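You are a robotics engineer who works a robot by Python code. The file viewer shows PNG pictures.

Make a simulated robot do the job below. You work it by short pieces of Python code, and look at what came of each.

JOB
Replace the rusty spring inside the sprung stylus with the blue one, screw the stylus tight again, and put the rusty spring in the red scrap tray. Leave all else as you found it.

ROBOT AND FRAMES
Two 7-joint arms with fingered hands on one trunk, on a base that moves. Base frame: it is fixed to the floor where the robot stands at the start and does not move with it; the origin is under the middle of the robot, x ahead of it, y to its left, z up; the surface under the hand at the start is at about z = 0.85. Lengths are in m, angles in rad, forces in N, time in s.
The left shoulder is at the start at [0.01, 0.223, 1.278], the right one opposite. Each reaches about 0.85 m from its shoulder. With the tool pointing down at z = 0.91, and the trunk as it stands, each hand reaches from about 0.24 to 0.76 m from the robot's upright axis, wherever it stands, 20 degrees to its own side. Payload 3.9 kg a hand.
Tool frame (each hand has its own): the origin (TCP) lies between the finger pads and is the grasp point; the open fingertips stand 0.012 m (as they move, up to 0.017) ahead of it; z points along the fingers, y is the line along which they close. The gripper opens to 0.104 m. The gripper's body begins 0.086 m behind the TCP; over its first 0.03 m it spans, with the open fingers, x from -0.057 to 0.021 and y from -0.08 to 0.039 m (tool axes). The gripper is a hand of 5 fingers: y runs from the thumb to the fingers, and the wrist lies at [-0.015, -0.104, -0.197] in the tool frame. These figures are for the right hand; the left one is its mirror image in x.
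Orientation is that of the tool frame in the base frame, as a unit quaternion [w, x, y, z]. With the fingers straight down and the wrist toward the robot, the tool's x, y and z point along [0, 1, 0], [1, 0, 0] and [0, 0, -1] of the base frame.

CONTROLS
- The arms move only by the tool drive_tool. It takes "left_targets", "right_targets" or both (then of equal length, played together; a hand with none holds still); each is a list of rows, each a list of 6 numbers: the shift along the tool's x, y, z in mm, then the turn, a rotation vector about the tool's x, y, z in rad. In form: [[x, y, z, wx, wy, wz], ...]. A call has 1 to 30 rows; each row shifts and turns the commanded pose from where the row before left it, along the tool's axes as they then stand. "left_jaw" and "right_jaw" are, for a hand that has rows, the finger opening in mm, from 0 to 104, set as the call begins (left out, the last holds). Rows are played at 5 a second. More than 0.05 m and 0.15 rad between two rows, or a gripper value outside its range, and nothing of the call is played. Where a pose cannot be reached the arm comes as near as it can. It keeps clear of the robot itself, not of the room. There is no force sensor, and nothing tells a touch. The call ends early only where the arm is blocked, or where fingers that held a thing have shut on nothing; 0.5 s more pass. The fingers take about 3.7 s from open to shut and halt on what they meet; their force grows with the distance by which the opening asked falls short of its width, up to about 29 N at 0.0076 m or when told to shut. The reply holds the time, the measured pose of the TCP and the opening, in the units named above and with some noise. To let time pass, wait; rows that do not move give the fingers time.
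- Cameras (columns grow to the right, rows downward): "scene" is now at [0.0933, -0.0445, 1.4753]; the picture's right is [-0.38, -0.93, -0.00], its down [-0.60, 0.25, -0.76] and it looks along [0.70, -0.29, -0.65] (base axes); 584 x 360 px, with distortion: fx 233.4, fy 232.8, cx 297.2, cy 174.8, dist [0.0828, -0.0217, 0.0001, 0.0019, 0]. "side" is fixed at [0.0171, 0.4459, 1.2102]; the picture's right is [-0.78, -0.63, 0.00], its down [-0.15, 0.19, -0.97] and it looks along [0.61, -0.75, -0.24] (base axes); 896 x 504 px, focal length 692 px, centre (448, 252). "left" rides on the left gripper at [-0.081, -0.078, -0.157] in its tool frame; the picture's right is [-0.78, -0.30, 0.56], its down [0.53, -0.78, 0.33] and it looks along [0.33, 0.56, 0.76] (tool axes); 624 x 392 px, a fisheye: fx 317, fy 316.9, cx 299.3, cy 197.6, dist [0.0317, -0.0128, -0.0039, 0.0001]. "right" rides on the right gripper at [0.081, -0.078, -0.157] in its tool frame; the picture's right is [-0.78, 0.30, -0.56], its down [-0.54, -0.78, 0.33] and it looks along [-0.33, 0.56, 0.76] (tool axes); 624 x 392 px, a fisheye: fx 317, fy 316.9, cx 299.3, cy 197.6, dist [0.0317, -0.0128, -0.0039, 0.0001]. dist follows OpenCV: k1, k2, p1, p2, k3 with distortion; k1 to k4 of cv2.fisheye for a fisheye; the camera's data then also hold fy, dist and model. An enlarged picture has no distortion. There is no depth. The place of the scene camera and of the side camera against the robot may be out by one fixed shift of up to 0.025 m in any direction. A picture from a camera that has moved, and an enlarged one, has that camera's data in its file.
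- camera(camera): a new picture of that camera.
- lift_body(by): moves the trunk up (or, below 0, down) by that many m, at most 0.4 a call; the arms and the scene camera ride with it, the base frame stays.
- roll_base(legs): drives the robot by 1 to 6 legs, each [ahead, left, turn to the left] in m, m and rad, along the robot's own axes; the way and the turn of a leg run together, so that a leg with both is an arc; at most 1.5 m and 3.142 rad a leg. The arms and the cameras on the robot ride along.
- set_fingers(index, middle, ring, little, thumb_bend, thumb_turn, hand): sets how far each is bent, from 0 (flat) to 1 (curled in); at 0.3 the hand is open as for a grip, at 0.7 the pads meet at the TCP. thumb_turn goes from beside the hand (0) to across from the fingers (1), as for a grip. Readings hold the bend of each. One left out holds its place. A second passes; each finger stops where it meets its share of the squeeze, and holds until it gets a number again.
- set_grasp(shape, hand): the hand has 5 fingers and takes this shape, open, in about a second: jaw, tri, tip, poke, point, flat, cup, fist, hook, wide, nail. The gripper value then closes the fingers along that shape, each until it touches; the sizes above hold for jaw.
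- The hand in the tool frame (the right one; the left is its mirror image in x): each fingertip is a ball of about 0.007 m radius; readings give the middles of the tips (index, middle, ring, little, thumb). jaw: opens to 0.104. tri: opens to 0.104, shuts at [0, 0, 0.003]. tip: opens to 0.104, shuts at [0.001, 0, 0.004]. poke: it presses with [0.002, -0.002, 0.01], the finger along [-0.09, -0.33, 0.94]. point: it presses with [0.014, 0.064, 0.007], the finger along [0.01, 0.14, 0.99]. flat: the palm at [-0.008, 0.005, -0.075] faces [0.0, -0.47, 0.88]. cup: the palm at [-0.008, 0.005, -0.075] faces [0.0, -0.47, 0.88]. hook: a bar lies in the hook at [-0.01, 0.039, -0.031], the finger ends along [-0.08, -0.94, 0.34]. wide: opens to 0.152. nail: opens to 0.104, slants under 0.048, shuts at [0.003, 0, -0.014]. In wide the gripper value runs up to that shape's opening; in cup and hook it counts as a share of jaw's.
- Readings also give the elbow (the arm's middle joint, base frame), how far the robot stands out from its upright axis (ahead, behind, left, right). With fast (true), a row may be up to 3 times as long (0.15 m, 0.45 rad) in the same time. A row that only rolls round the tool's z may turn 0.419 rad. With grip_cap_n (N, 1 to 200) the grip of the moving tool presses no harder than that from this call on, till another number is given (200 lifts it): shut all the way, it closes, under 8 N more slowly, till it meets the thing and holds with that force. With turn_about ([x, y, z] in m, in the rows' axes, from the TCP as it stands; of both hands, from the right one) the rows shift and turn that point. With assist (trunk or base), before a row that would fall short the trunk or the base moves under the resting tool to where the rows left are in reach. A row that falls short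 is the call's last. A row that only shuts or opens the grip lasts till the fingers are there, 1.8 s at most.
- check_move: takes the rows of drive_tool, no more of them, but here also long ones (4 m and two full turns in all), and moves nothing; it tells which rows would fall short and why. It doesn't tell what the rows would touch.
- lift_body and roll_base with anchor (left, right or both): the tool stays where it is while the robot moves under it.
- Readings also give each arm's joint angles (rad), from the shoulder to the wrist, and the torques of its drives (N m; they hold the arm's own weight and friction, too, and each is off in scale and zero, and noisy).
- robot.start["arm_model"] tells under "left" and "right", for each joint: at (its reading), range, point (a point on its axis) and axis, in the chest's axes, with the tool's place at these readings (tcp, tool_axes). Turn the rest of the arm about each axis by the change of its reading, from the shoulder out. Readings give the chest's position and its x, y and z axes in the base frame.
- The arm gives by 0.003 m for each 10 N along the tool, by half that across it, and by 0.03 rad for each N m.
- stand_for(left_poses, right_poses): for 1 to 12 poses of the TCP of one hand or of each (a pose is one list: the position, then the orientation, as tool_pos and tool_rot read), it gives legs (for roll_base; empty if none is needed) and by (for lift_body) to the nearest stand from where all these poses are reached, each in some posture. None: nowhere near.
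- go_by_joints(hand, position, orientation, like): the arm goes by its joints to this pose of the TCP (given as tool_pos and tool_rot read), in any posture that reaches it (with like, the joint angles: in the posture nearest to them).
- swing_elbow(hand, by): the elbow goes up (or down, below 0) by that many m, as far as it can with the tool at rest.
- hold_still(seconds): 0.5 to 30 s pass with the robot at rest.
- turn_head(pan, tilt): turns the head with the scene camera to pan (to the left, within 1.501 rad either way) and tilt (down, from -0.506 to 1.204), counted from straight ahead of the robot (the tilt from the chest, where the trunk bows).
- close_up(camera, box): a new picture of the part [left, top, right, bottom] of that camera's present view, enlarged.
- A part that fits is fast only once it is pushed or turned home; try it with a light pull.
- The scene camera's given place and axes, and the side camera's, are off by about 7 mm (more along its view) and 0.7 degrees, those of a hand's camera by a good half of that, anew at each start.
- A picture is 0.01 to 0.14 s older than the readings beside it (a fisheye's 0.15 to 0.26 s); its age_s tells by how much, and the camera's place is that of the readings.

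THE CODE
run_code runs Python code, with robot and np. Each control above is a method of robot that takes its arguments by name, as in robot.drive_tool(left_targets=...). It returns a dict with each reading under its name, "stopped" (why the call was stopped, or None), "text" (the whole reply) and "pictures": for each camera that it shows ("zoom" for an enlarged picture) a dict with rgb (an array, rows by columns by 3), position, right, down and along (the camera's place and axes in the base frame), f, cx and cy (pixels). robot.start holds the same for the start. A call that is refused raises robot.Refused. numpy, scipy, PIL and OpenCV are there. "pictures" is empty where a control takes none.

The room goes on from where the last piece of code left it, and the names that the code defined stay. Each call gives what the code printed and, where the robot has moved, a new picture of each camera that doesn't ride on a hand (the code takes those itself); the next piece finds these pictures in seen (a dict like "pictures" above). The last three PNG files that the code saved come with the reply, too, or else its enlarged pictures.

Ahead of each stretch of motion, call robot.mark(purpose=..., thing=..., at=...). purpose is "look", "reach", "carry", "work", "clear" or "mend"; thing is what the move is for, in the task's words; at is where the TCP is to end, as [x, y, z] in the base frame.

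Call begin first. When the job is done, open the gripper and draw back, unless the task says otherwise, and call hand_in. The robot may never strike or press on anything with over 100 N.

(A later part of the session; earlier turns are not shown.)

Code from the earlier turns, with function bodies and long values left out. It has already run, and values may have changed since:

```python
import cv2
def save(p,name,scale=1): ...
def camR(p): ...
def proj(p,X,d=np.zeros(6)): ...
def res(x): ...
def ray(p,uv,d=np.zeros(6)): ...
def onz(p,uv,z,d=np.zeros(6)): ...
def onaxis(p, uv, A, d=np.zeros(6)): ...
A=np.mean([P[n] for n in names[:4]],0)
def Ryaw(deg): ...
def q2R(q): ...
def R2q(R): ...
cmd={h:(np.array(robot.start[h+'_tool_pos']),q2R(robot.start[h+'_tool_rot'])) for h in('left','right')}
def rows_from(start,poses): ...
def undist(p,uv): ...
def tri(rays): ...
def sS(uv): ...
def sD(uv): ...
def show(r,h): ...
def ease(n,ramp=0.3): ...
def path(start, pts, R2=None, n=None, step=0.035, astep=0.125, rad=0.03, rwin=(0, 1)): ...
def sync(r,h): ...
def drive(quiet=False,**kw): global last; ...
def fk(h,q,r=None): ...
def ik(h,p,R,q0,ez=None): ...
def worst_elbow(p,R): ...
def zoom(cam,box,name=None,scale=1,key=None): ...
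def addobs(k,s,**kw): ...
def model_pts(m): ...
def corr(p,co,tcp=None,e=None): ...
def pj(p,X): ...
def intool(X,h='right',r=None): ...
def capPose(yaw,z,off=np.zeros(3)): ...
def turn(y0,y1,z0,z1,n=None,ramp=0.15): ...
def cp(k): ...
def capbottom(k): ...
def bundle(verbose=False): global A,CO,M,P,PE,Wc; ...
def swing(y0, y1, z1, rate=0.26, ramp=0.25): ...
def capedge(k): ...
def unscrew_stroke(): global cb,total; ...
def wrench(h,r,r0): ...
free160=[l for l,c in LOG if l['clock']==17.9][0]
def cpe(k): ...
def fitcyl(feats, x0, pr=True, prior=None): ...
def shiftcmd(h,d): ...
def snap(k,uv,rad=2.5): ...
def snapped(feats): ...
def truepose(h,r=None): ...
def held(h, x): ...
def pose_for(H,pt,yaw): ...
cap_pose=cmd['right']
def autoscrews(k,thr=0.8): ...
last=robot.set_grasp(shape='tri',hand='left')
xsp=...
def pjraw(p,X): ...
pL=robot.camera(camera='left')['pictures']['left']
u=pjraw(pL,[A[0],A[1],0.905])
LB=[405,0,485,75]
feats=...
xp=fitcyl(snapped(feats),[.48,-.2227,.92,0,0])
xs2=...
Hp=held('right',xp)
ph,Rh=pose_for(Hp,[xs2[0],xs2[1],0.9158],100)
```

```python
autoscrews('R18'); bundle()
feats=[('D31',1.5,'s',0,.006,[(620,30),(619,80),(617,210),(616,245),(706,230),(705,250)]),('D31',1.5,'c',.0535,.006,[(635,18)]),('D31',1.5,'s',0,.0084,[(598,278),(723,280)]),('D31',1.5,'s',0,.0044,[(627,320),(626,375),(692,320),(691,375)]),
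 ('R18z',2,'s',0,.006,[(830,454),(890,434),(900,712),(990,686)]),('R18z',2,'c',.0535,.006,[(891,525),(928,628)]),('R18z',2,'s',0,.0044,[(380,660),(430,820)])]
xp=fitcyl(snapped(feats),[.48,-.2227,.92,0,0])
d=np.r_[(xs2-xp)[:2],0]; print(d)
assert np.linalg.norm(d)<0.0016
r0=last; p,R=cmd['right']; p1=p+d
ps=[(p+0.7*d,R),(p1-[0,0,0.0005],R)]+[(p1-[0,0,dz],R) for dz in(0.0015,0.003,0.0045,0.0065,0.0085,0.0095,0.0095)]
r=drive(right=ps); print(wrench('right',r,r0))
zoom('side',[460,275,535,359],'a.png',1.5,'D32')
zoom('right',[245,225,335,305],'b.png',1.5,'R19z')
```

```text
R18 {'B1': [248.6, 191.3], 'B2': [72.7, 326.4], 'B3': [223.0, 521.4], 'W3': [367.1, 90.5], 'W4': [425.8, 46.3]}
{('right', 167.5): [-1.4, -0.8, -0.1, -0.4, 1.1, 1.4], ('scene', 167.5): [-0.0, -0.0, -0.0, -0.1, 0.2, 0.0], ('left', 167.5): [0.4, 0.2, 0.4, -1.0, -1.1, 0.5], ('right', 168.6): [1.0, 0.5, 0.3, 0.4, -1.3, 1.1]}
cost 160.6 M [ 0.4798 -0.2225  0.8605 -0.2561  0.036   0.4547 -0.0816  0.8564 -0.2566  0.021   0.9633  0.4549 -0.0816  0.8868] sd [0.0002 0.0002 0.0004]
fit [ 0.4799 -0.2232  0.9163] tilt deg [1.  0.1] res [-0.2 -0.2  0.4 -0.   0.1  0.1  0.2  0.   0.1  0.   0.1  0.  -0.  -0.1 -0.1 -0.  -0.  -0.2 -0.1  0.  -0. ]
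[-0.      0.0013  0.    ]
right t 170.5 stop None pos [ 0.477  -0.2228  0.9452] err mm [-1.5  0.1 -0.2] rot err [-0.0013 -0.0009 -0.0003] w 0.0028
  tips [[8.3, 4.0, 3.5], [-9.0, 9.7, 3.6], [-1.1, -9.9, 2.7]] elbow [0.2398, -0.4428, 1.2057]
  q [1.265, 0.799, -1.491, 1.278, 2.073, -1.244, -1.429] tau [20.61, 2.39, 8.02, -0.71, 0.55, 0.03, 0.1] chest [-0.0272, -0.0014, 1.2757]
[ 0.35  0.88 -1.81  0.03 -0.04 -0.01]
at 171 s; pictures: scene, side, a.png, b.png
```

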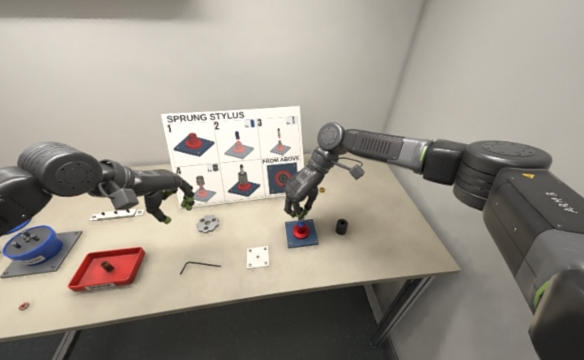

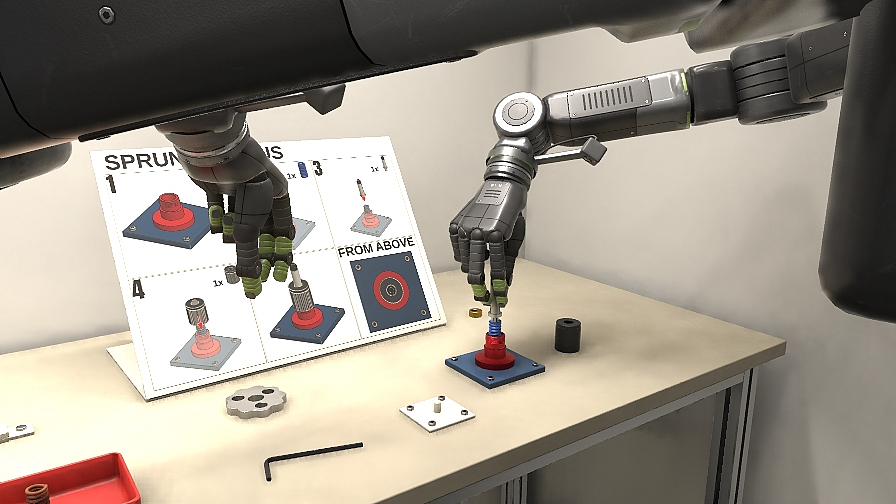

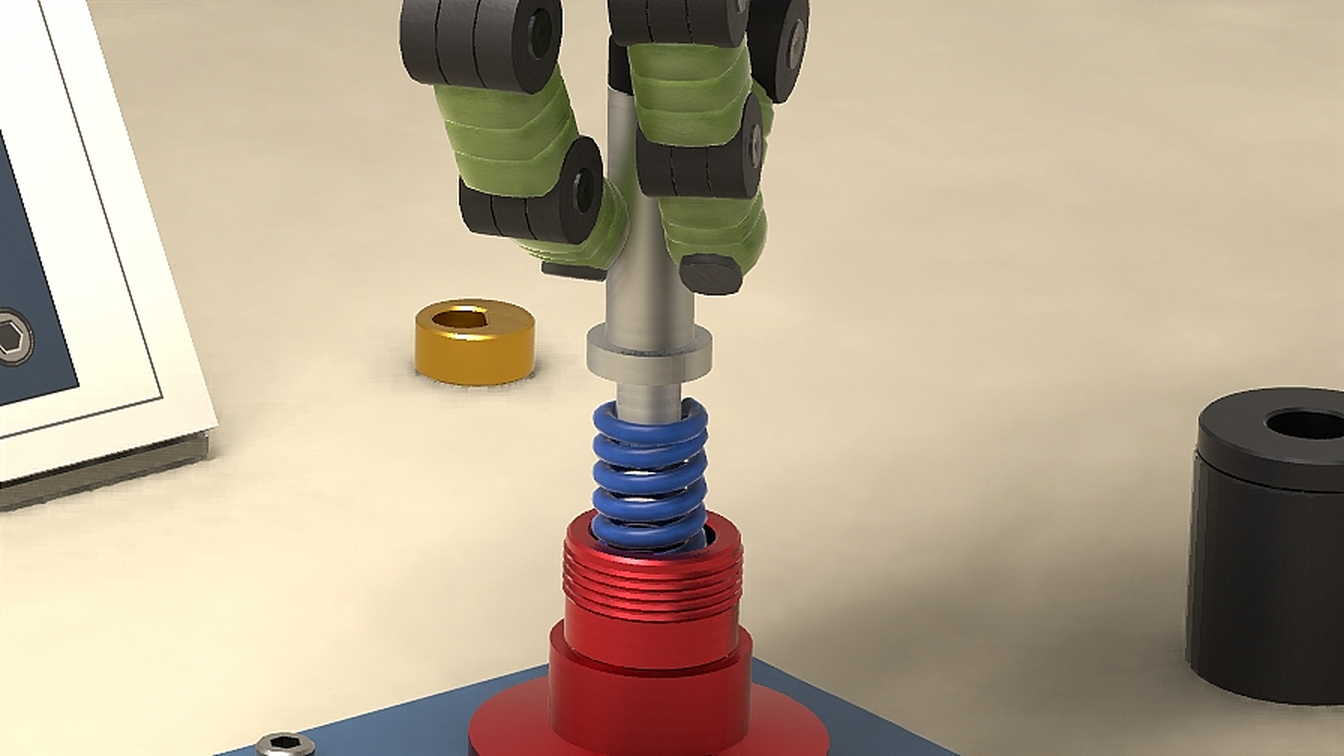

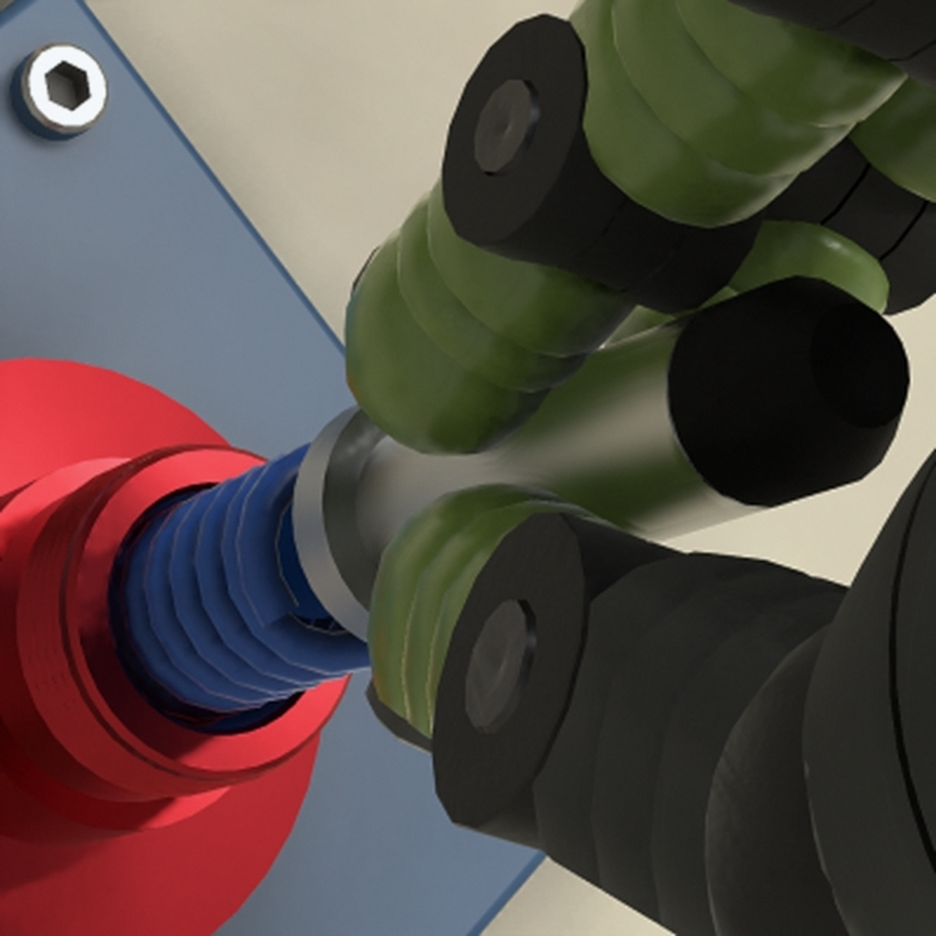

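```python
zc=onaxis(cpe('D32'),np.array((587,366))/1.5,A)[1]; z0=onaxis(cpe('D14'),np.array((591,360))/1.5,A)[1]; print(zc,z0)
p,R=cmd['right']; p1=p+[-0.0003,-0.0006,z0-zc-0.0004]
r=drive(right=path(cmd['right'],[p1],n=4)); print(wrench('right',r,r0))
robot.mark(purpose='clear',thing='plunger of the sprung stylus',at=[float(v) for v in p1])
r=drive(right=[cmd['right']],right_jaw=36,quiet=True)
zoom('side',[450,270,550,375],'a.png',1.5,'D33')
zoom('right',[170,180,380,350],'b.png',2,'R20')
zoom('scene',[280,190,360,250],'c.png',2,'S13')
```

```text
0.9190806914268441 0.9134886483426609
right t 171.6 stop None pos [ 0.4773 -0.2228  0.9399] err mm [-0.9  0.7  0.5] rot err [-0.0013 -0.0009 -0.0003] w 0.003
  tips [[8.3, 4.0, 3.5], [-9.0, 9.7, 3.6], [-1.1, -9.9, 2.7]] elbow [0.2425, -0.4419, 1.2034]
  q [1.253, 0.796, -1.491, 1.271, 2.07, -1.237, -1.438] tau [21.14, 3.48, 8.37, -0.52, 0.64, -0.04, 0.09] chest [-0.0272, -0.0014, 1.2757]
[-0.03  0.09 -0.22  0.07 -0.08 -0.01]
at 173 s; pictures: scene, side, a.png, b.png, c.png
```

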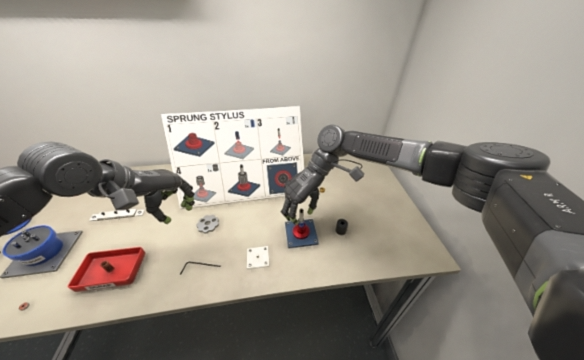

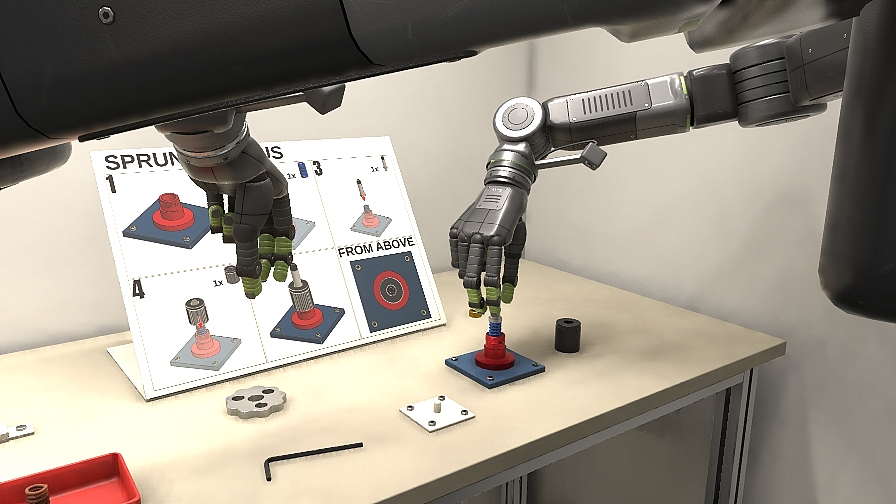

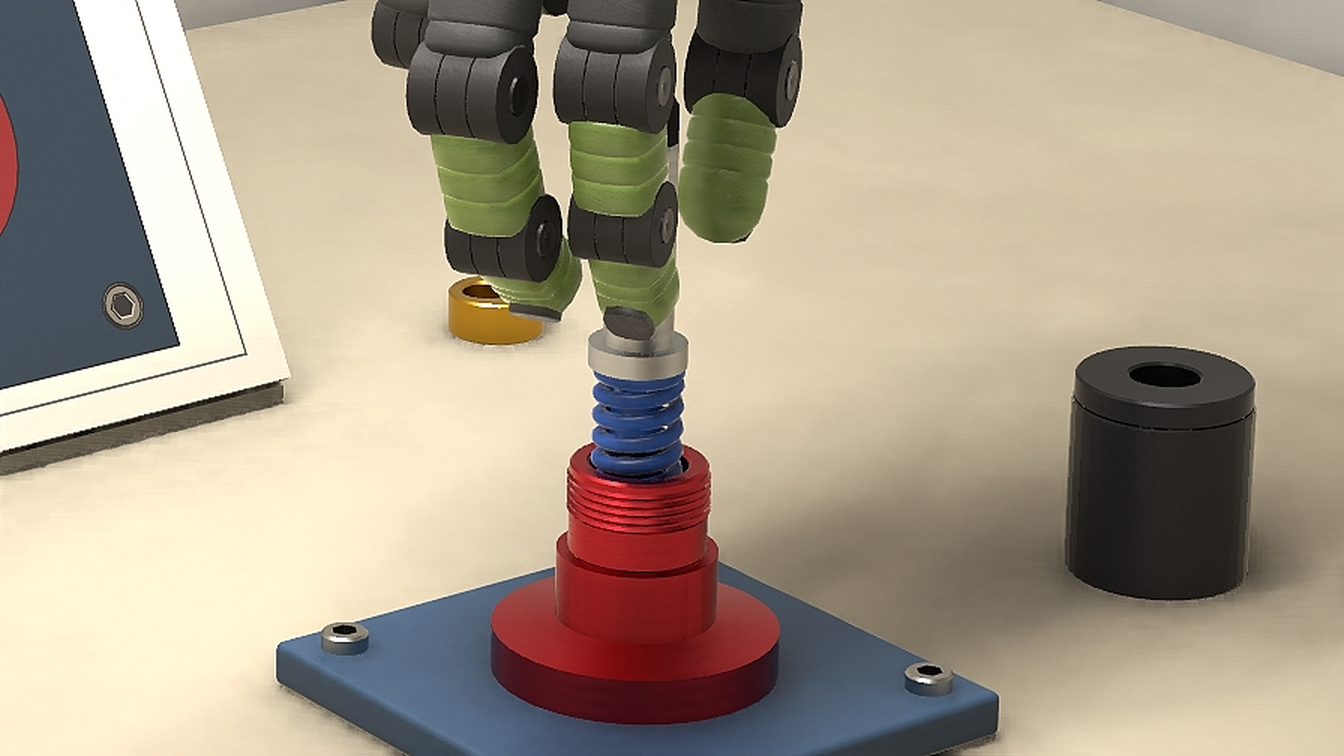

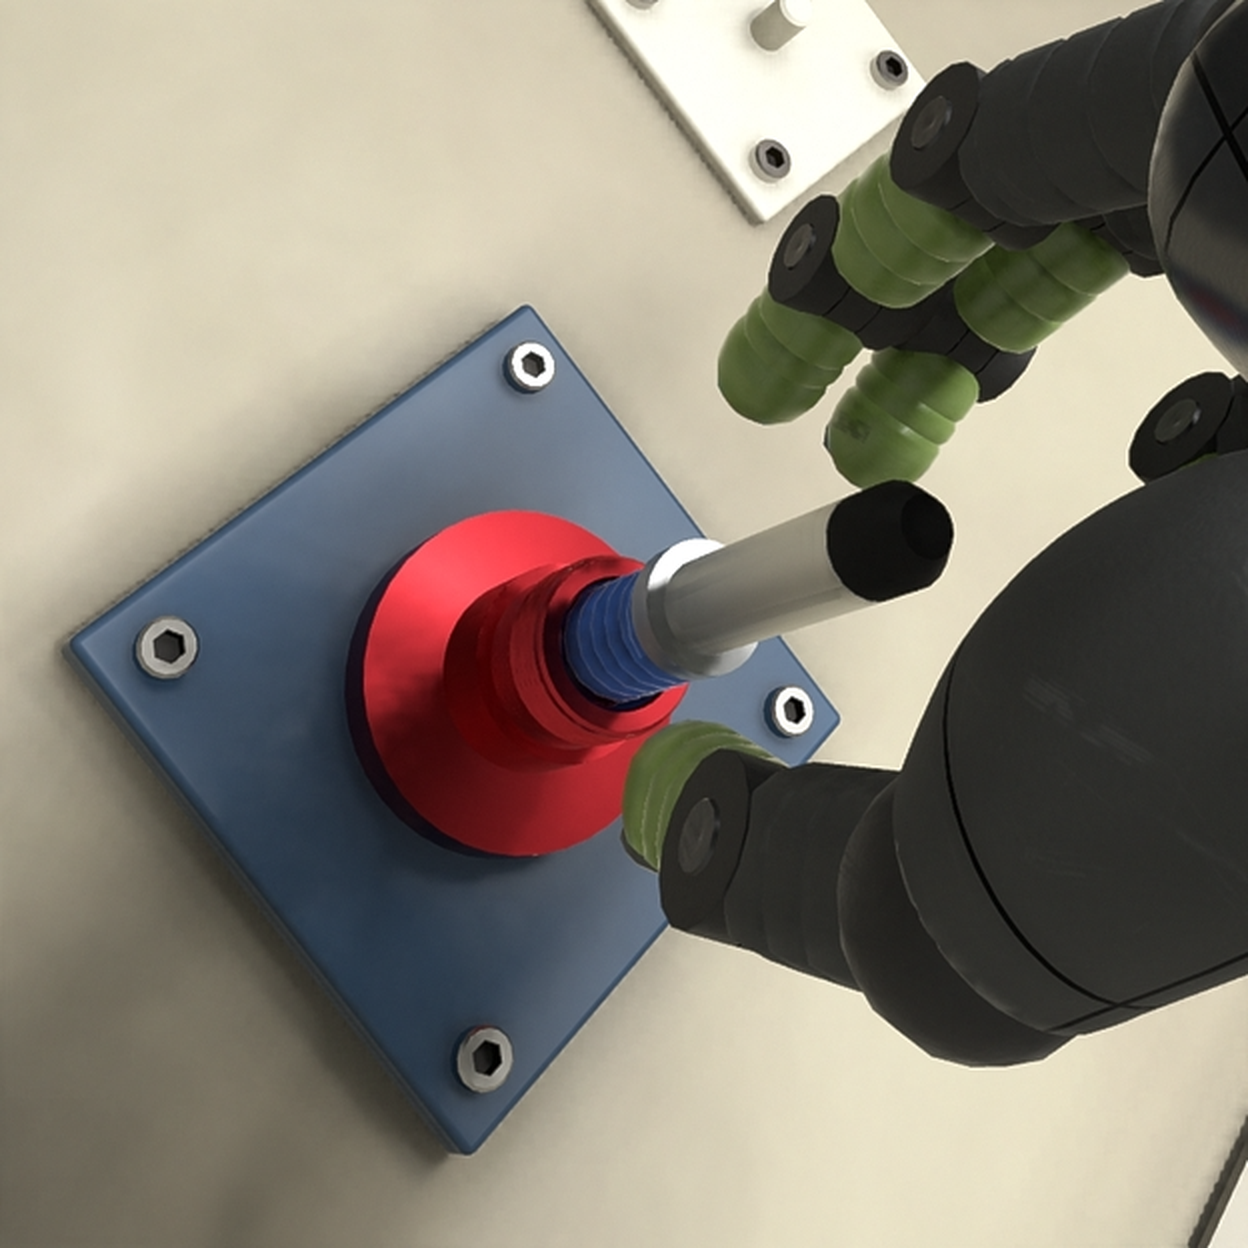

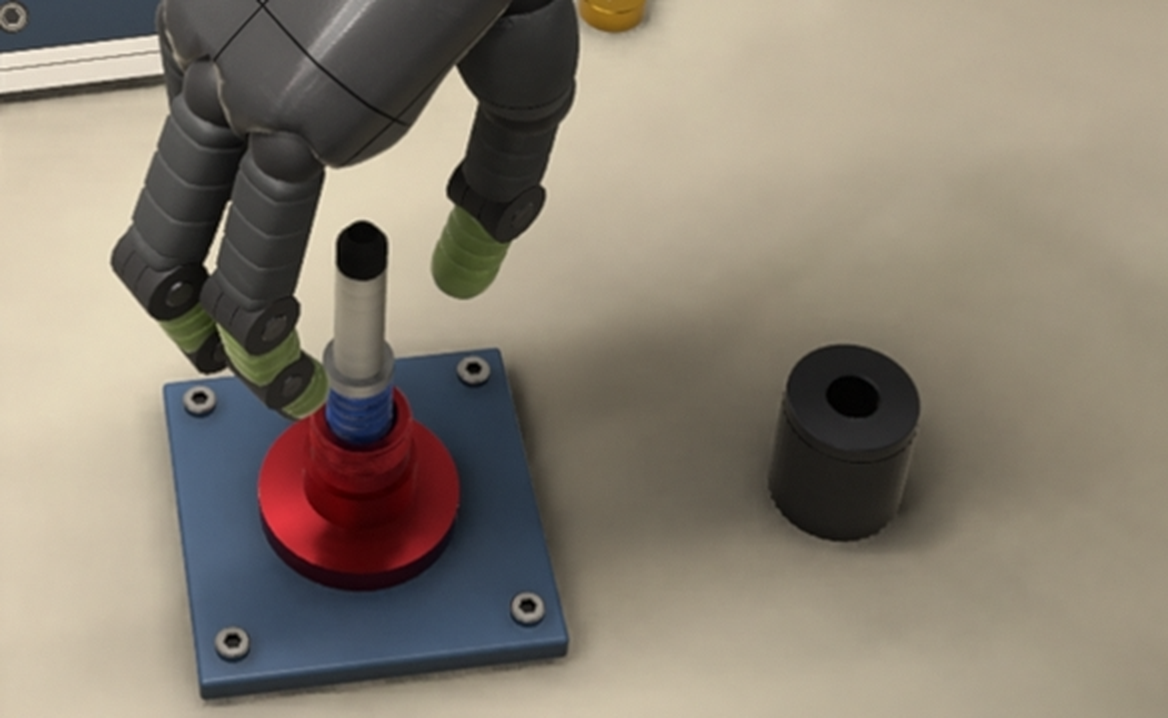

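```python
autoscrews('R20'); autoscrews('S13'); bundle()
xpl=fitcyl(snapped([('D33',1.5,'s',0,.0084,[(588,354),(688,356)]),('D33',1.5,'s',0,.006,[(674,325),(677,245)]),('R20',2,'s',0,.006,[(750,537),(820,509),(770,637),(850,609)]),('R20',2,'c',0,.006,[(827,540),(842,583)]),('S13',2,'s',0,.006,[(335,285),(334,345),(386,285),(385,345)])]),[.48,-.2227,.9535,0,0])
xcap=fitcyl(snapped([('D16',1.5,'s',0,.0169,[(1071,430),(1066,550),(1255,430),(1249,555)]),('D16',1.5,'c',0,.0168,[(1100,590),(1160,599),(1220,592)]),('D16',1.5,'c',.0372,.0164,[(1110,351),(1160,346),(1220,356)]),
('R13',1,'s',0,.0169,[(330,243),(360,229),(360,377),(400,372)]),('R13',1,'c',0,.0168,[(283,310),(289,280),(296,350)]),('R13',1,'c',.0372,.0164,[(420,211),(470,238),(487,280),(488,310)])]),[.445,-.34,.85,0,0])
Rc=Ryaw(160); cg=np.r_[xcap[:2]+0.018*xcap[3:],0.8745]-Rc@np.array([-0.0003,-0.001,0])+[0.0006,-0.0005,0]; print(cg,cap_pose[0])
robot.mark(purpose='reach',thing='cap of the sprung stylus',at=[float(v) for v in cg])
p0=cmd['right'][0]
ps=path(cmd['right'],[[p0[0],p0[1],1.01],[cg[0],cg[1],0.985],cg],Rc,n=20,rad=0.03,rwin=(0.2,0.85))+[(cg,Rc)]
print(min(worst_elbow(*p) for p in ps))
r=drive(right=ps,right_jaw=52)
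zoom('side',[520,290,620,375],'a.png',1.2,'D34'); zoom('right',[170,180,380,350],'b.png',2,'R21')
```

```text
R20 {'B1': [266.9, 182.1], 'B2': [85.0, 323.0], 'B3': [243.8, 529.1], 'B4': [397.3, 355.2], 'W3': [387.7, 78.6], 'W4': [447.2, 33.4]}
S13 {'B1': [116.4, 320.2], 'B2': [264.0, 302.8], 'B3': [236.9, 184.2], 'B4': [99.9, 198.9]}
{('left', 167.5): [0.4, 0.2, 0.4, -1.0, -1.1, 0.5], ('right', 168.6): [1.0, 0.5, 0.3, 0.4, -1.3, 1.0], ('right', 173.1): [-0.3, -0.1, -0.2, -0.1, -0.2, 2.1], ('scene', 173.1): [0.0, 0.0, -0.0, 0.0, 0.1, 0.1]}
cost 162.0 M [ 0.4798 -0.2225  0.8605 -0.2562  0.036   0.4547 -0.0816  0.8564 -0.2567  0.021   0.9633  0.4549 -0.0816  0.8869] sd [0.0002 0.0002 0.0004]
fit [ 0.4798 -0.2215  0.9536] tilt deg [-0.1 -0.1] res [ 0.1  0.1  0.  -0.3  0.   0.   0.  -0.1 -0.   0.  -0.2  0.8 -0.   0.8]
fit [ 0.4439 -0.3402  0.8501] tilt deg [-0.7  1.1] res [-0.  -0.1  0.  -0.4  0.   0.1  0.2  0.2  0.1  0.2 -0.1 -0.1 -0.6  0.  -0.3  0.  -0.  -0.  -0.1 -0.1 -0.1]
[ 0.4433 -0.3403  0.8745] [ 0.4423 -0.3406  0.8733]
-0.3736383273797041
right t 177.4 stop None pos [ 0.4429 -0.3406  0.8757] err mm [-0.4 -0.3  1.2] rot err [ 0.0028 -0.0005  0.0009] w 0.051
  tips [[8.8, 32.4, 4.0], [-9.0, 32.4, 3.5], [0.6, -33.7, 2.4]] elbow [0.2642, -0.4059, 1.1839]
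  q [1.218, 0.656, -1.599, 0.874, 1.854, -1.756, -2.592] tau [21.34, 4.23, 5.66, -1.42, 0.19, -0.9, 0.06] chest [-0.0276, -0.0013, 1.2768]
at 177 s; pictures: scene, side, a.png, b.png
```

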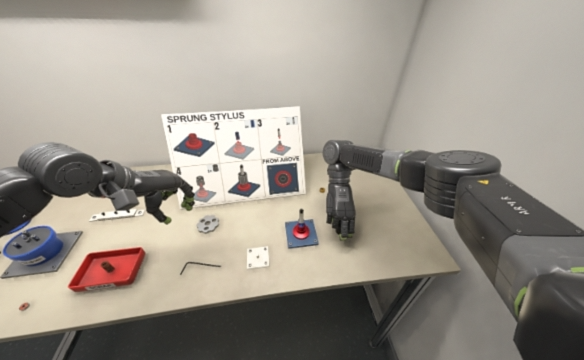

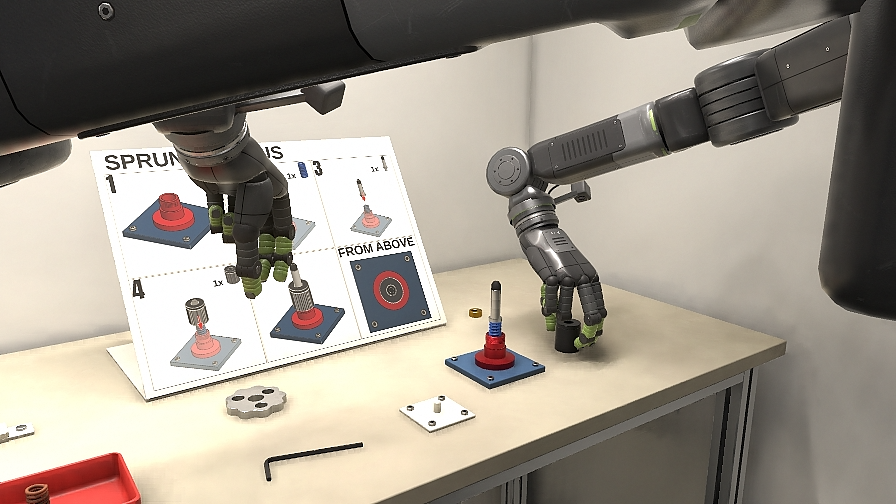

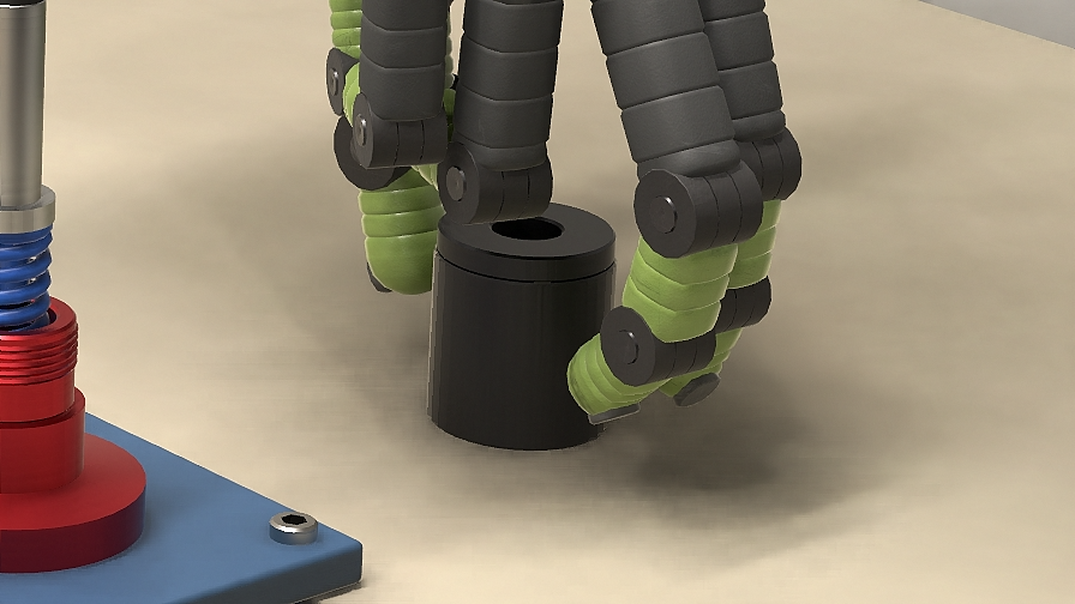

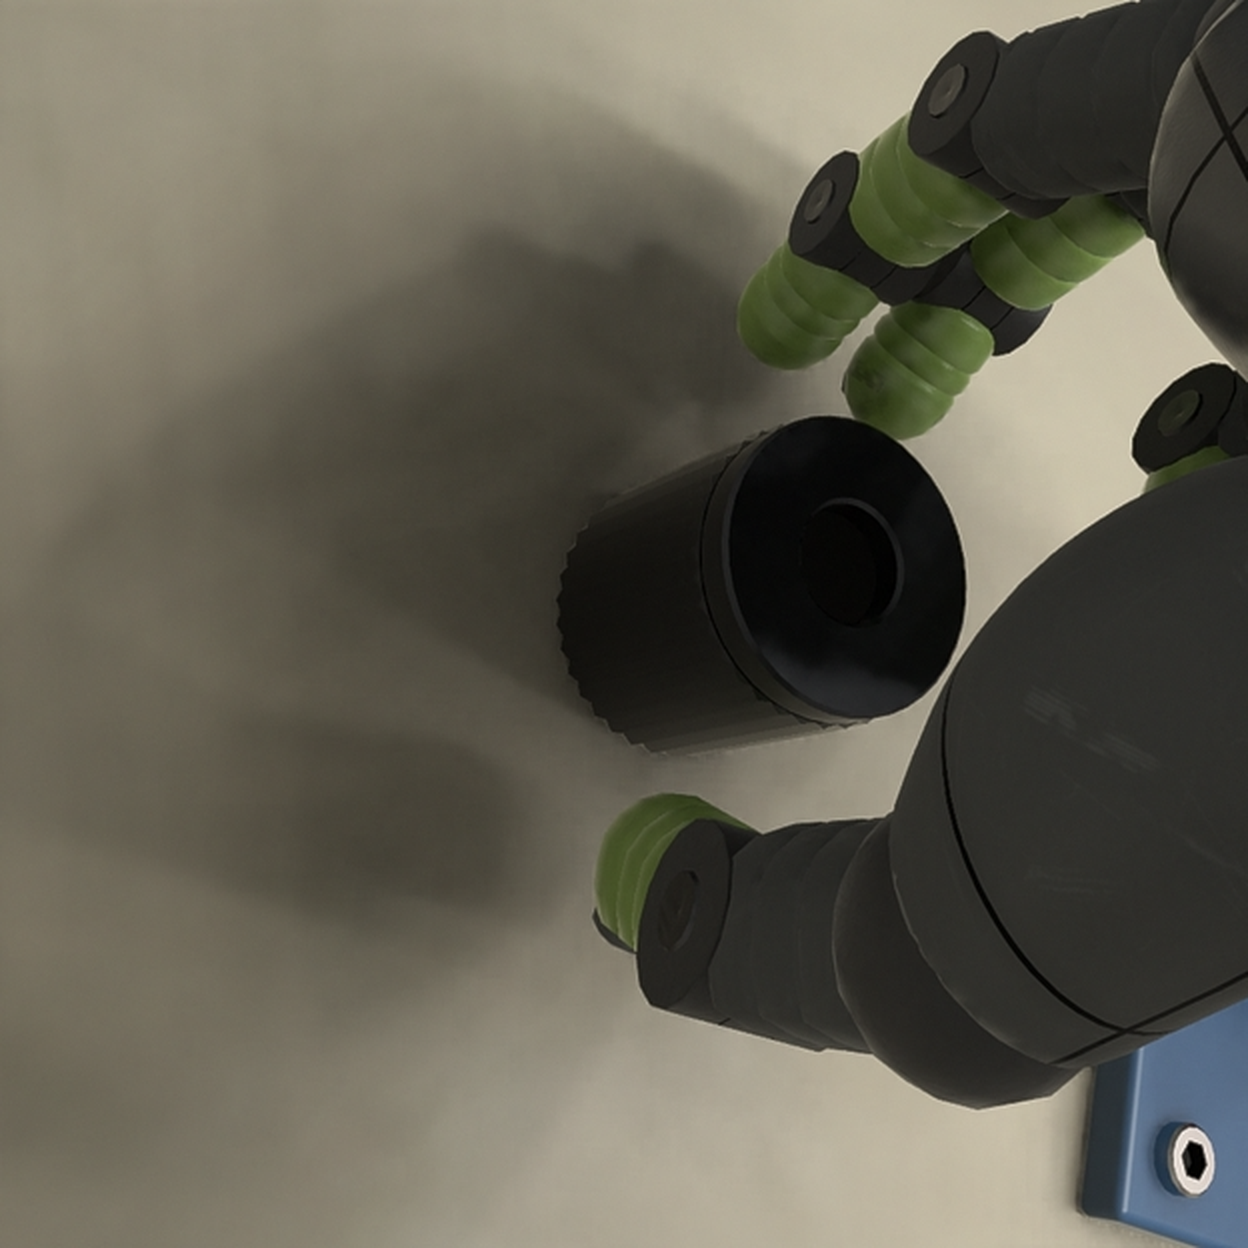

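```python
r=drive(right=[cmd['right']],right_jaw=0,grip_cap_n=15)
Hc=held('right',np.r_[xcap[:2]+0.018*xcap[3:],0.8497,0,0]); print(Hc)
pc,Rc=pose_for(Hc,[xpl[0],xpl[1],0.962],160)
robot.mark(purpose='carry',thing='cap of the sprung stylus',at=[float(pc[0]),float(pc[1]),0.917])
p0=cmd['right'][0]
ps=path(cmd['right'],[[p0[0],p0[1],1.0],[pc[0],pc[1],1.02],pc],Rc,n=17,rad=0.02)+[(pc,Rc)]
for p,R in ps[8:]: print(p+R@Hc[0])
r=drive(right=ps); rfree=r
zoom('side',[450,240,550,345],'a.png',1.5,'D35'); zoom('right',[150,180,380,350],'b.png',2,'R22')
```

```text
right t 179.1 stop None pos [ 0.4429 -0.3409  0.8756] err mm [-0.4 -0.6  1.1] rot err [ 0.0028 -0.0005  0.0009] w 0.0267
  tips [[8.1, 19.6, 3.8], [-9.1, 20.0, 4.1], [1.5, -21.3, 3.0]] elbow [0.2642, -0.4059, 1.1839]
  q [1.218, 0.656, -1.599, 0.874, 1.854, -1.754, -2.592] tau [21.73, 4.39, 5.72, -0.82, 0.29, -1.11, 0.12] chest [-0.0276, -0.0014, 1.2768]
(array([-0.0006, -0.0003,  0.0248]), array([ 0.,  0., -1.]))
[ 0.4516 -0.3139  0.9795]
[ 0.4581 -0.2926  0.9832]
[ 0.4646 -0.2713  0.9868]
[ 0.4711 -0.25    0.9904]
[ 0.4768 -0.2312  0.9922]
[ 0.4797 -0.2217  0.9819]
[ 0.4798 -0.2215  0.9708]
[ 0.4798 -0.2215  0.9642]
[ 0.4798 -0.2215  0.962 ]
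[ 0.4798 -0.2215  0.962 ]
right t 183.7 stop None pos [ 0.4783 -0.2215  0.9886] err mm [-1.   0.4  1.8] rot err [0.     0.     0.0009] w 0.0264
  tips [[9.0, 19.3, 4.8], [-9.1, 20.0, 4.1], [0.0, -21.1, 2.4]] elbow [0.3023, -0.3617, 1.2276]
  q [1.407, 0.497, -1.555, 0.965, 1.969, -1.873, -2.278] tau [24.81, 1.94, 6.8, -1.07, 0.48, -0.96, 0.15] chest [-0.0258, 0.0004, 1.2762]
at 184 s; pictures: scene, side, a.png, b.png
```

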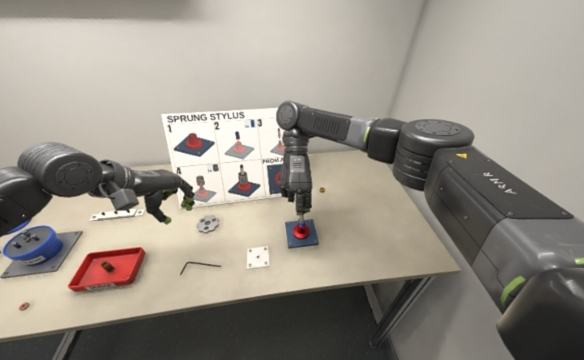

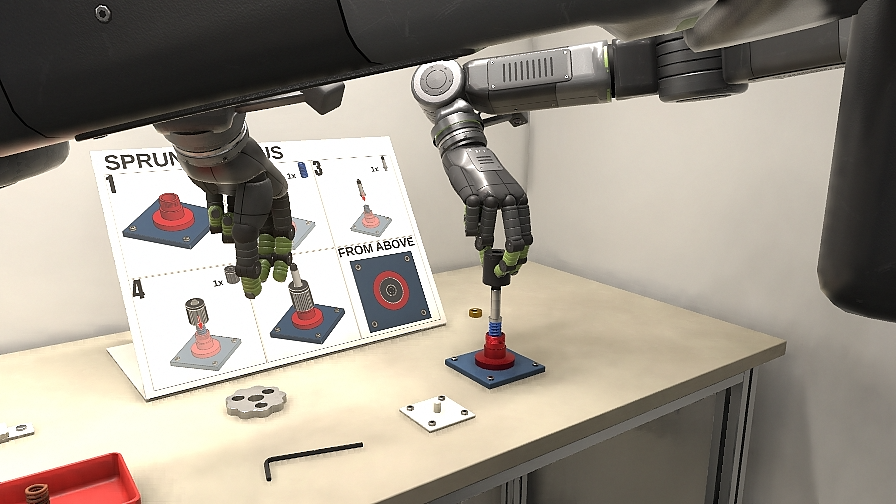

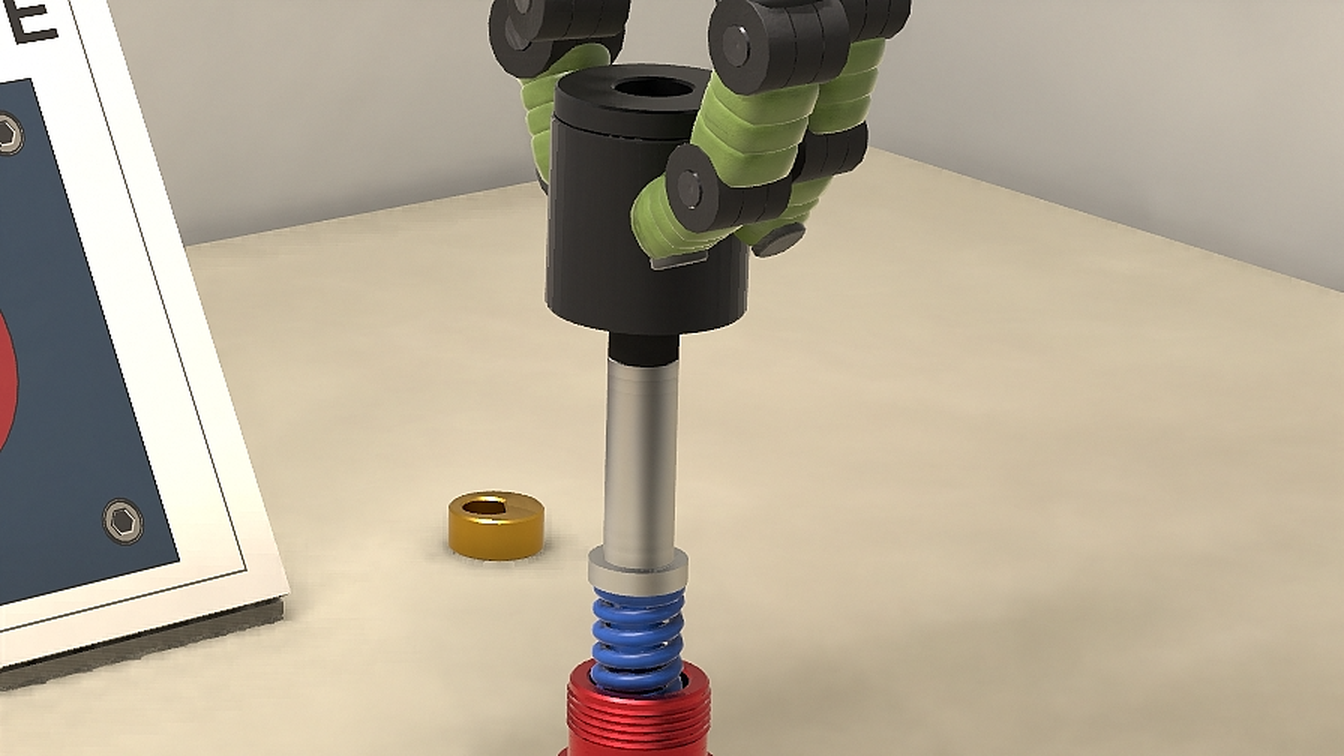

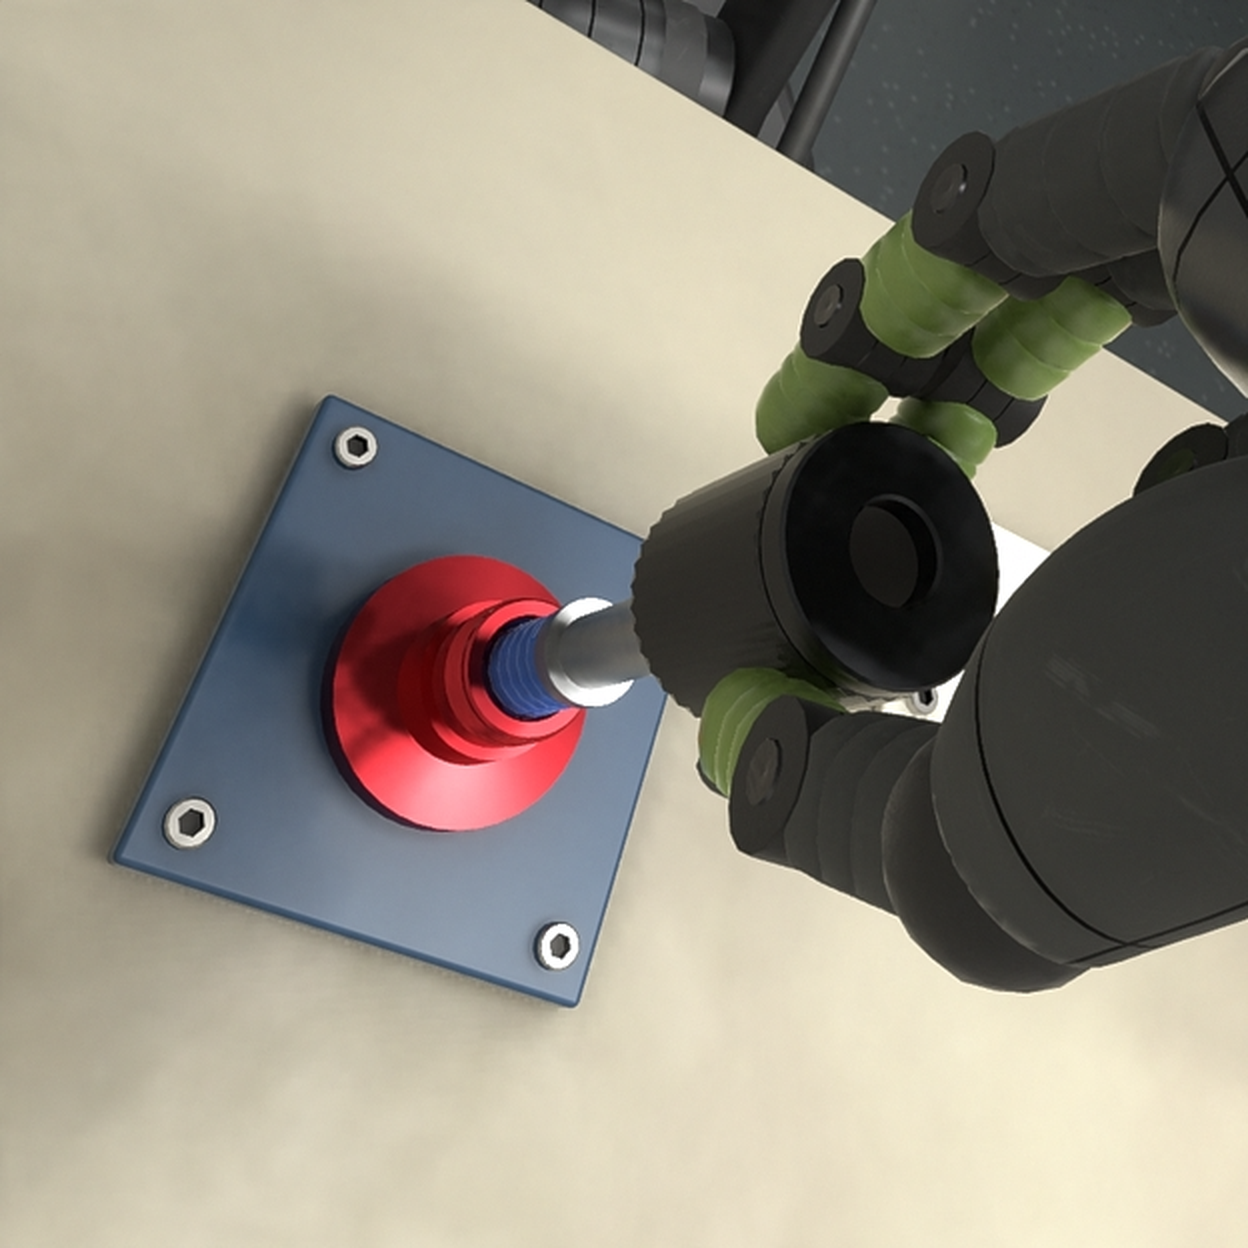

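```python
autoscrews('R22'); bundle()
RF=lambda k:[(k,2,'s',0,.0169,[(715,484),(760,461)]),(k,2,'c',0,.0168,[(632,595),(641,550),(665,512),(648,665),(672,698)]),(k,2,'c',.0372,.0164,[(870,421),(925,438),(965,473),(993,535),(999,570),(920,690),(940,681)])]
DF=[('s',0,.0169,[(549,210),(546,290),(748,265),(747,305)]),('c',0,.0168,[(560,318),(585,328),(700,331),(730,325)]),('c',.0372,.0164,[(570,73),(600,66),(650,64),(700,69)])]
xc=fitcyl(snapped([('D35',1.5)+f for f in DF]+RF('R22')),[.48,-.2227,.96,0,0]); xc35=xc.copy()
xpl=fitcyl(snapped([('D35',1.5,'s',0,.006,[(608,375),(604,540),(678,375),(674,540)]),('R20',2,'s',0,.006,[(750,537),(820,509),(770,637),(850,609)]),('R20',2,'c',0,.006,[(827,540),(842,583)]),('R22',2,'s',0,.006,[(622,602),(640,677)])]),[.48,-.2227,.9535,0,0])
Hc=held('right',xc); print(Hc,truepose('right')[0]-cmd['right'][0])
```

```text
R22 {'B2': [178.8, 223.0], 'B3': [95.9, 411.2], 'B4': [280.2, 473.1]}
{('right', 168.6): [1.0, 0.5, 0.3, 0.4, -1.2, 0.9], ('right', 173.1): [-0.3, -0.1, -0.2, -0.1, -0.2, 2.0], ('scene', 173.1): [0.0, 0.0, -0.0, 0.0, 0.1, 0.1], ('right', 183.7): [0.2, 0.5, 0.2, 0.7, -0.4, 1.4]}
cost 163.5 M [ 0.4798 -0.2226  0.8605 -0.2562  0.036   0.4547 -0.0816  0.8565 -0.2566  0.021   0.9633  0.4549 -0.0816  0.8869] sd [0.0002 0.0002 0.0004]
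fit [ 0.4793 -0.2209  0.9627] tilt deg [-0.7  0.6] res [-0.2 -0.1  0.1  0.1  0.1  0.1  0.2  0.3  0.2  0.3  0.2  0.2 -0.1 -0.1 -0.3 -0.3 -0.1 -0.2 -0.1  0.1 -0.2 -0.3 -0.3 -0.2  0.1  0. ]
fit [ 0.4798 -0.2214  0.9534] tilt deg [-0.1  0.2] res [-0.1 -0.1  0.   0.1  0.  -0.  -0.  -0.  -0.   0.  -0.2  0.1]
(array([-0.0009,  0.0004,  0.0241]), array([-0.0061,  0.0145, -0.9999])) [-0.0008  0.0009  0.002 ]
at 184 s; pictures: none, as the robot has not moved
```

```python
pa,Ra=pose_for(Hc,[xpl[0],xpl[1]-0.0002,0.94],160); pb,_=pose_for(Hc,[xpl[0],xpl[1]-0.0004,0.901],160)
ps=path(cmd['right'],[pa,pb],Ra,n=14,rad=0.003,rwin=(0,0.3))+[(pb,Ra)]
r=drive(right=ps); print(wrench('right',r,free160))
zoom('side',[450,270,550,375],'a.png',1.5,'D36'); zoom('right',[150,180,380,350],'b.png',2,'R23'); zoom('left',LB,'c.png',1.5,'L16')
```

```text
right t 186.9 stop None pos [ 0.4797 -0.2224  0.9263] err mm [-0.4  0.6  1.3] rot err [ 0.0012 -0.0007 -0.0019] w 0.0264
  tips [[9.0, 19.3, 4.8], [-9.1, 20.0, 4.1], [0.0, -21.1, 2.4]] elbow [0.3038, -0.3443, 1.2009]
  q [1.304, 0.438, -1.555, 0.829, 1.908, -1.819, -2.388] tau [24.21, 1.25, 5.87, -1.17, 0.34, -1.03, 0.07] chest [-0.0258, 0.0005, 1.2762]
[-0.15  0.18  0.07 -0.05  0.    0.02]
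at 187 s; pictures: scene, side, a.png, b.png, c.png
```

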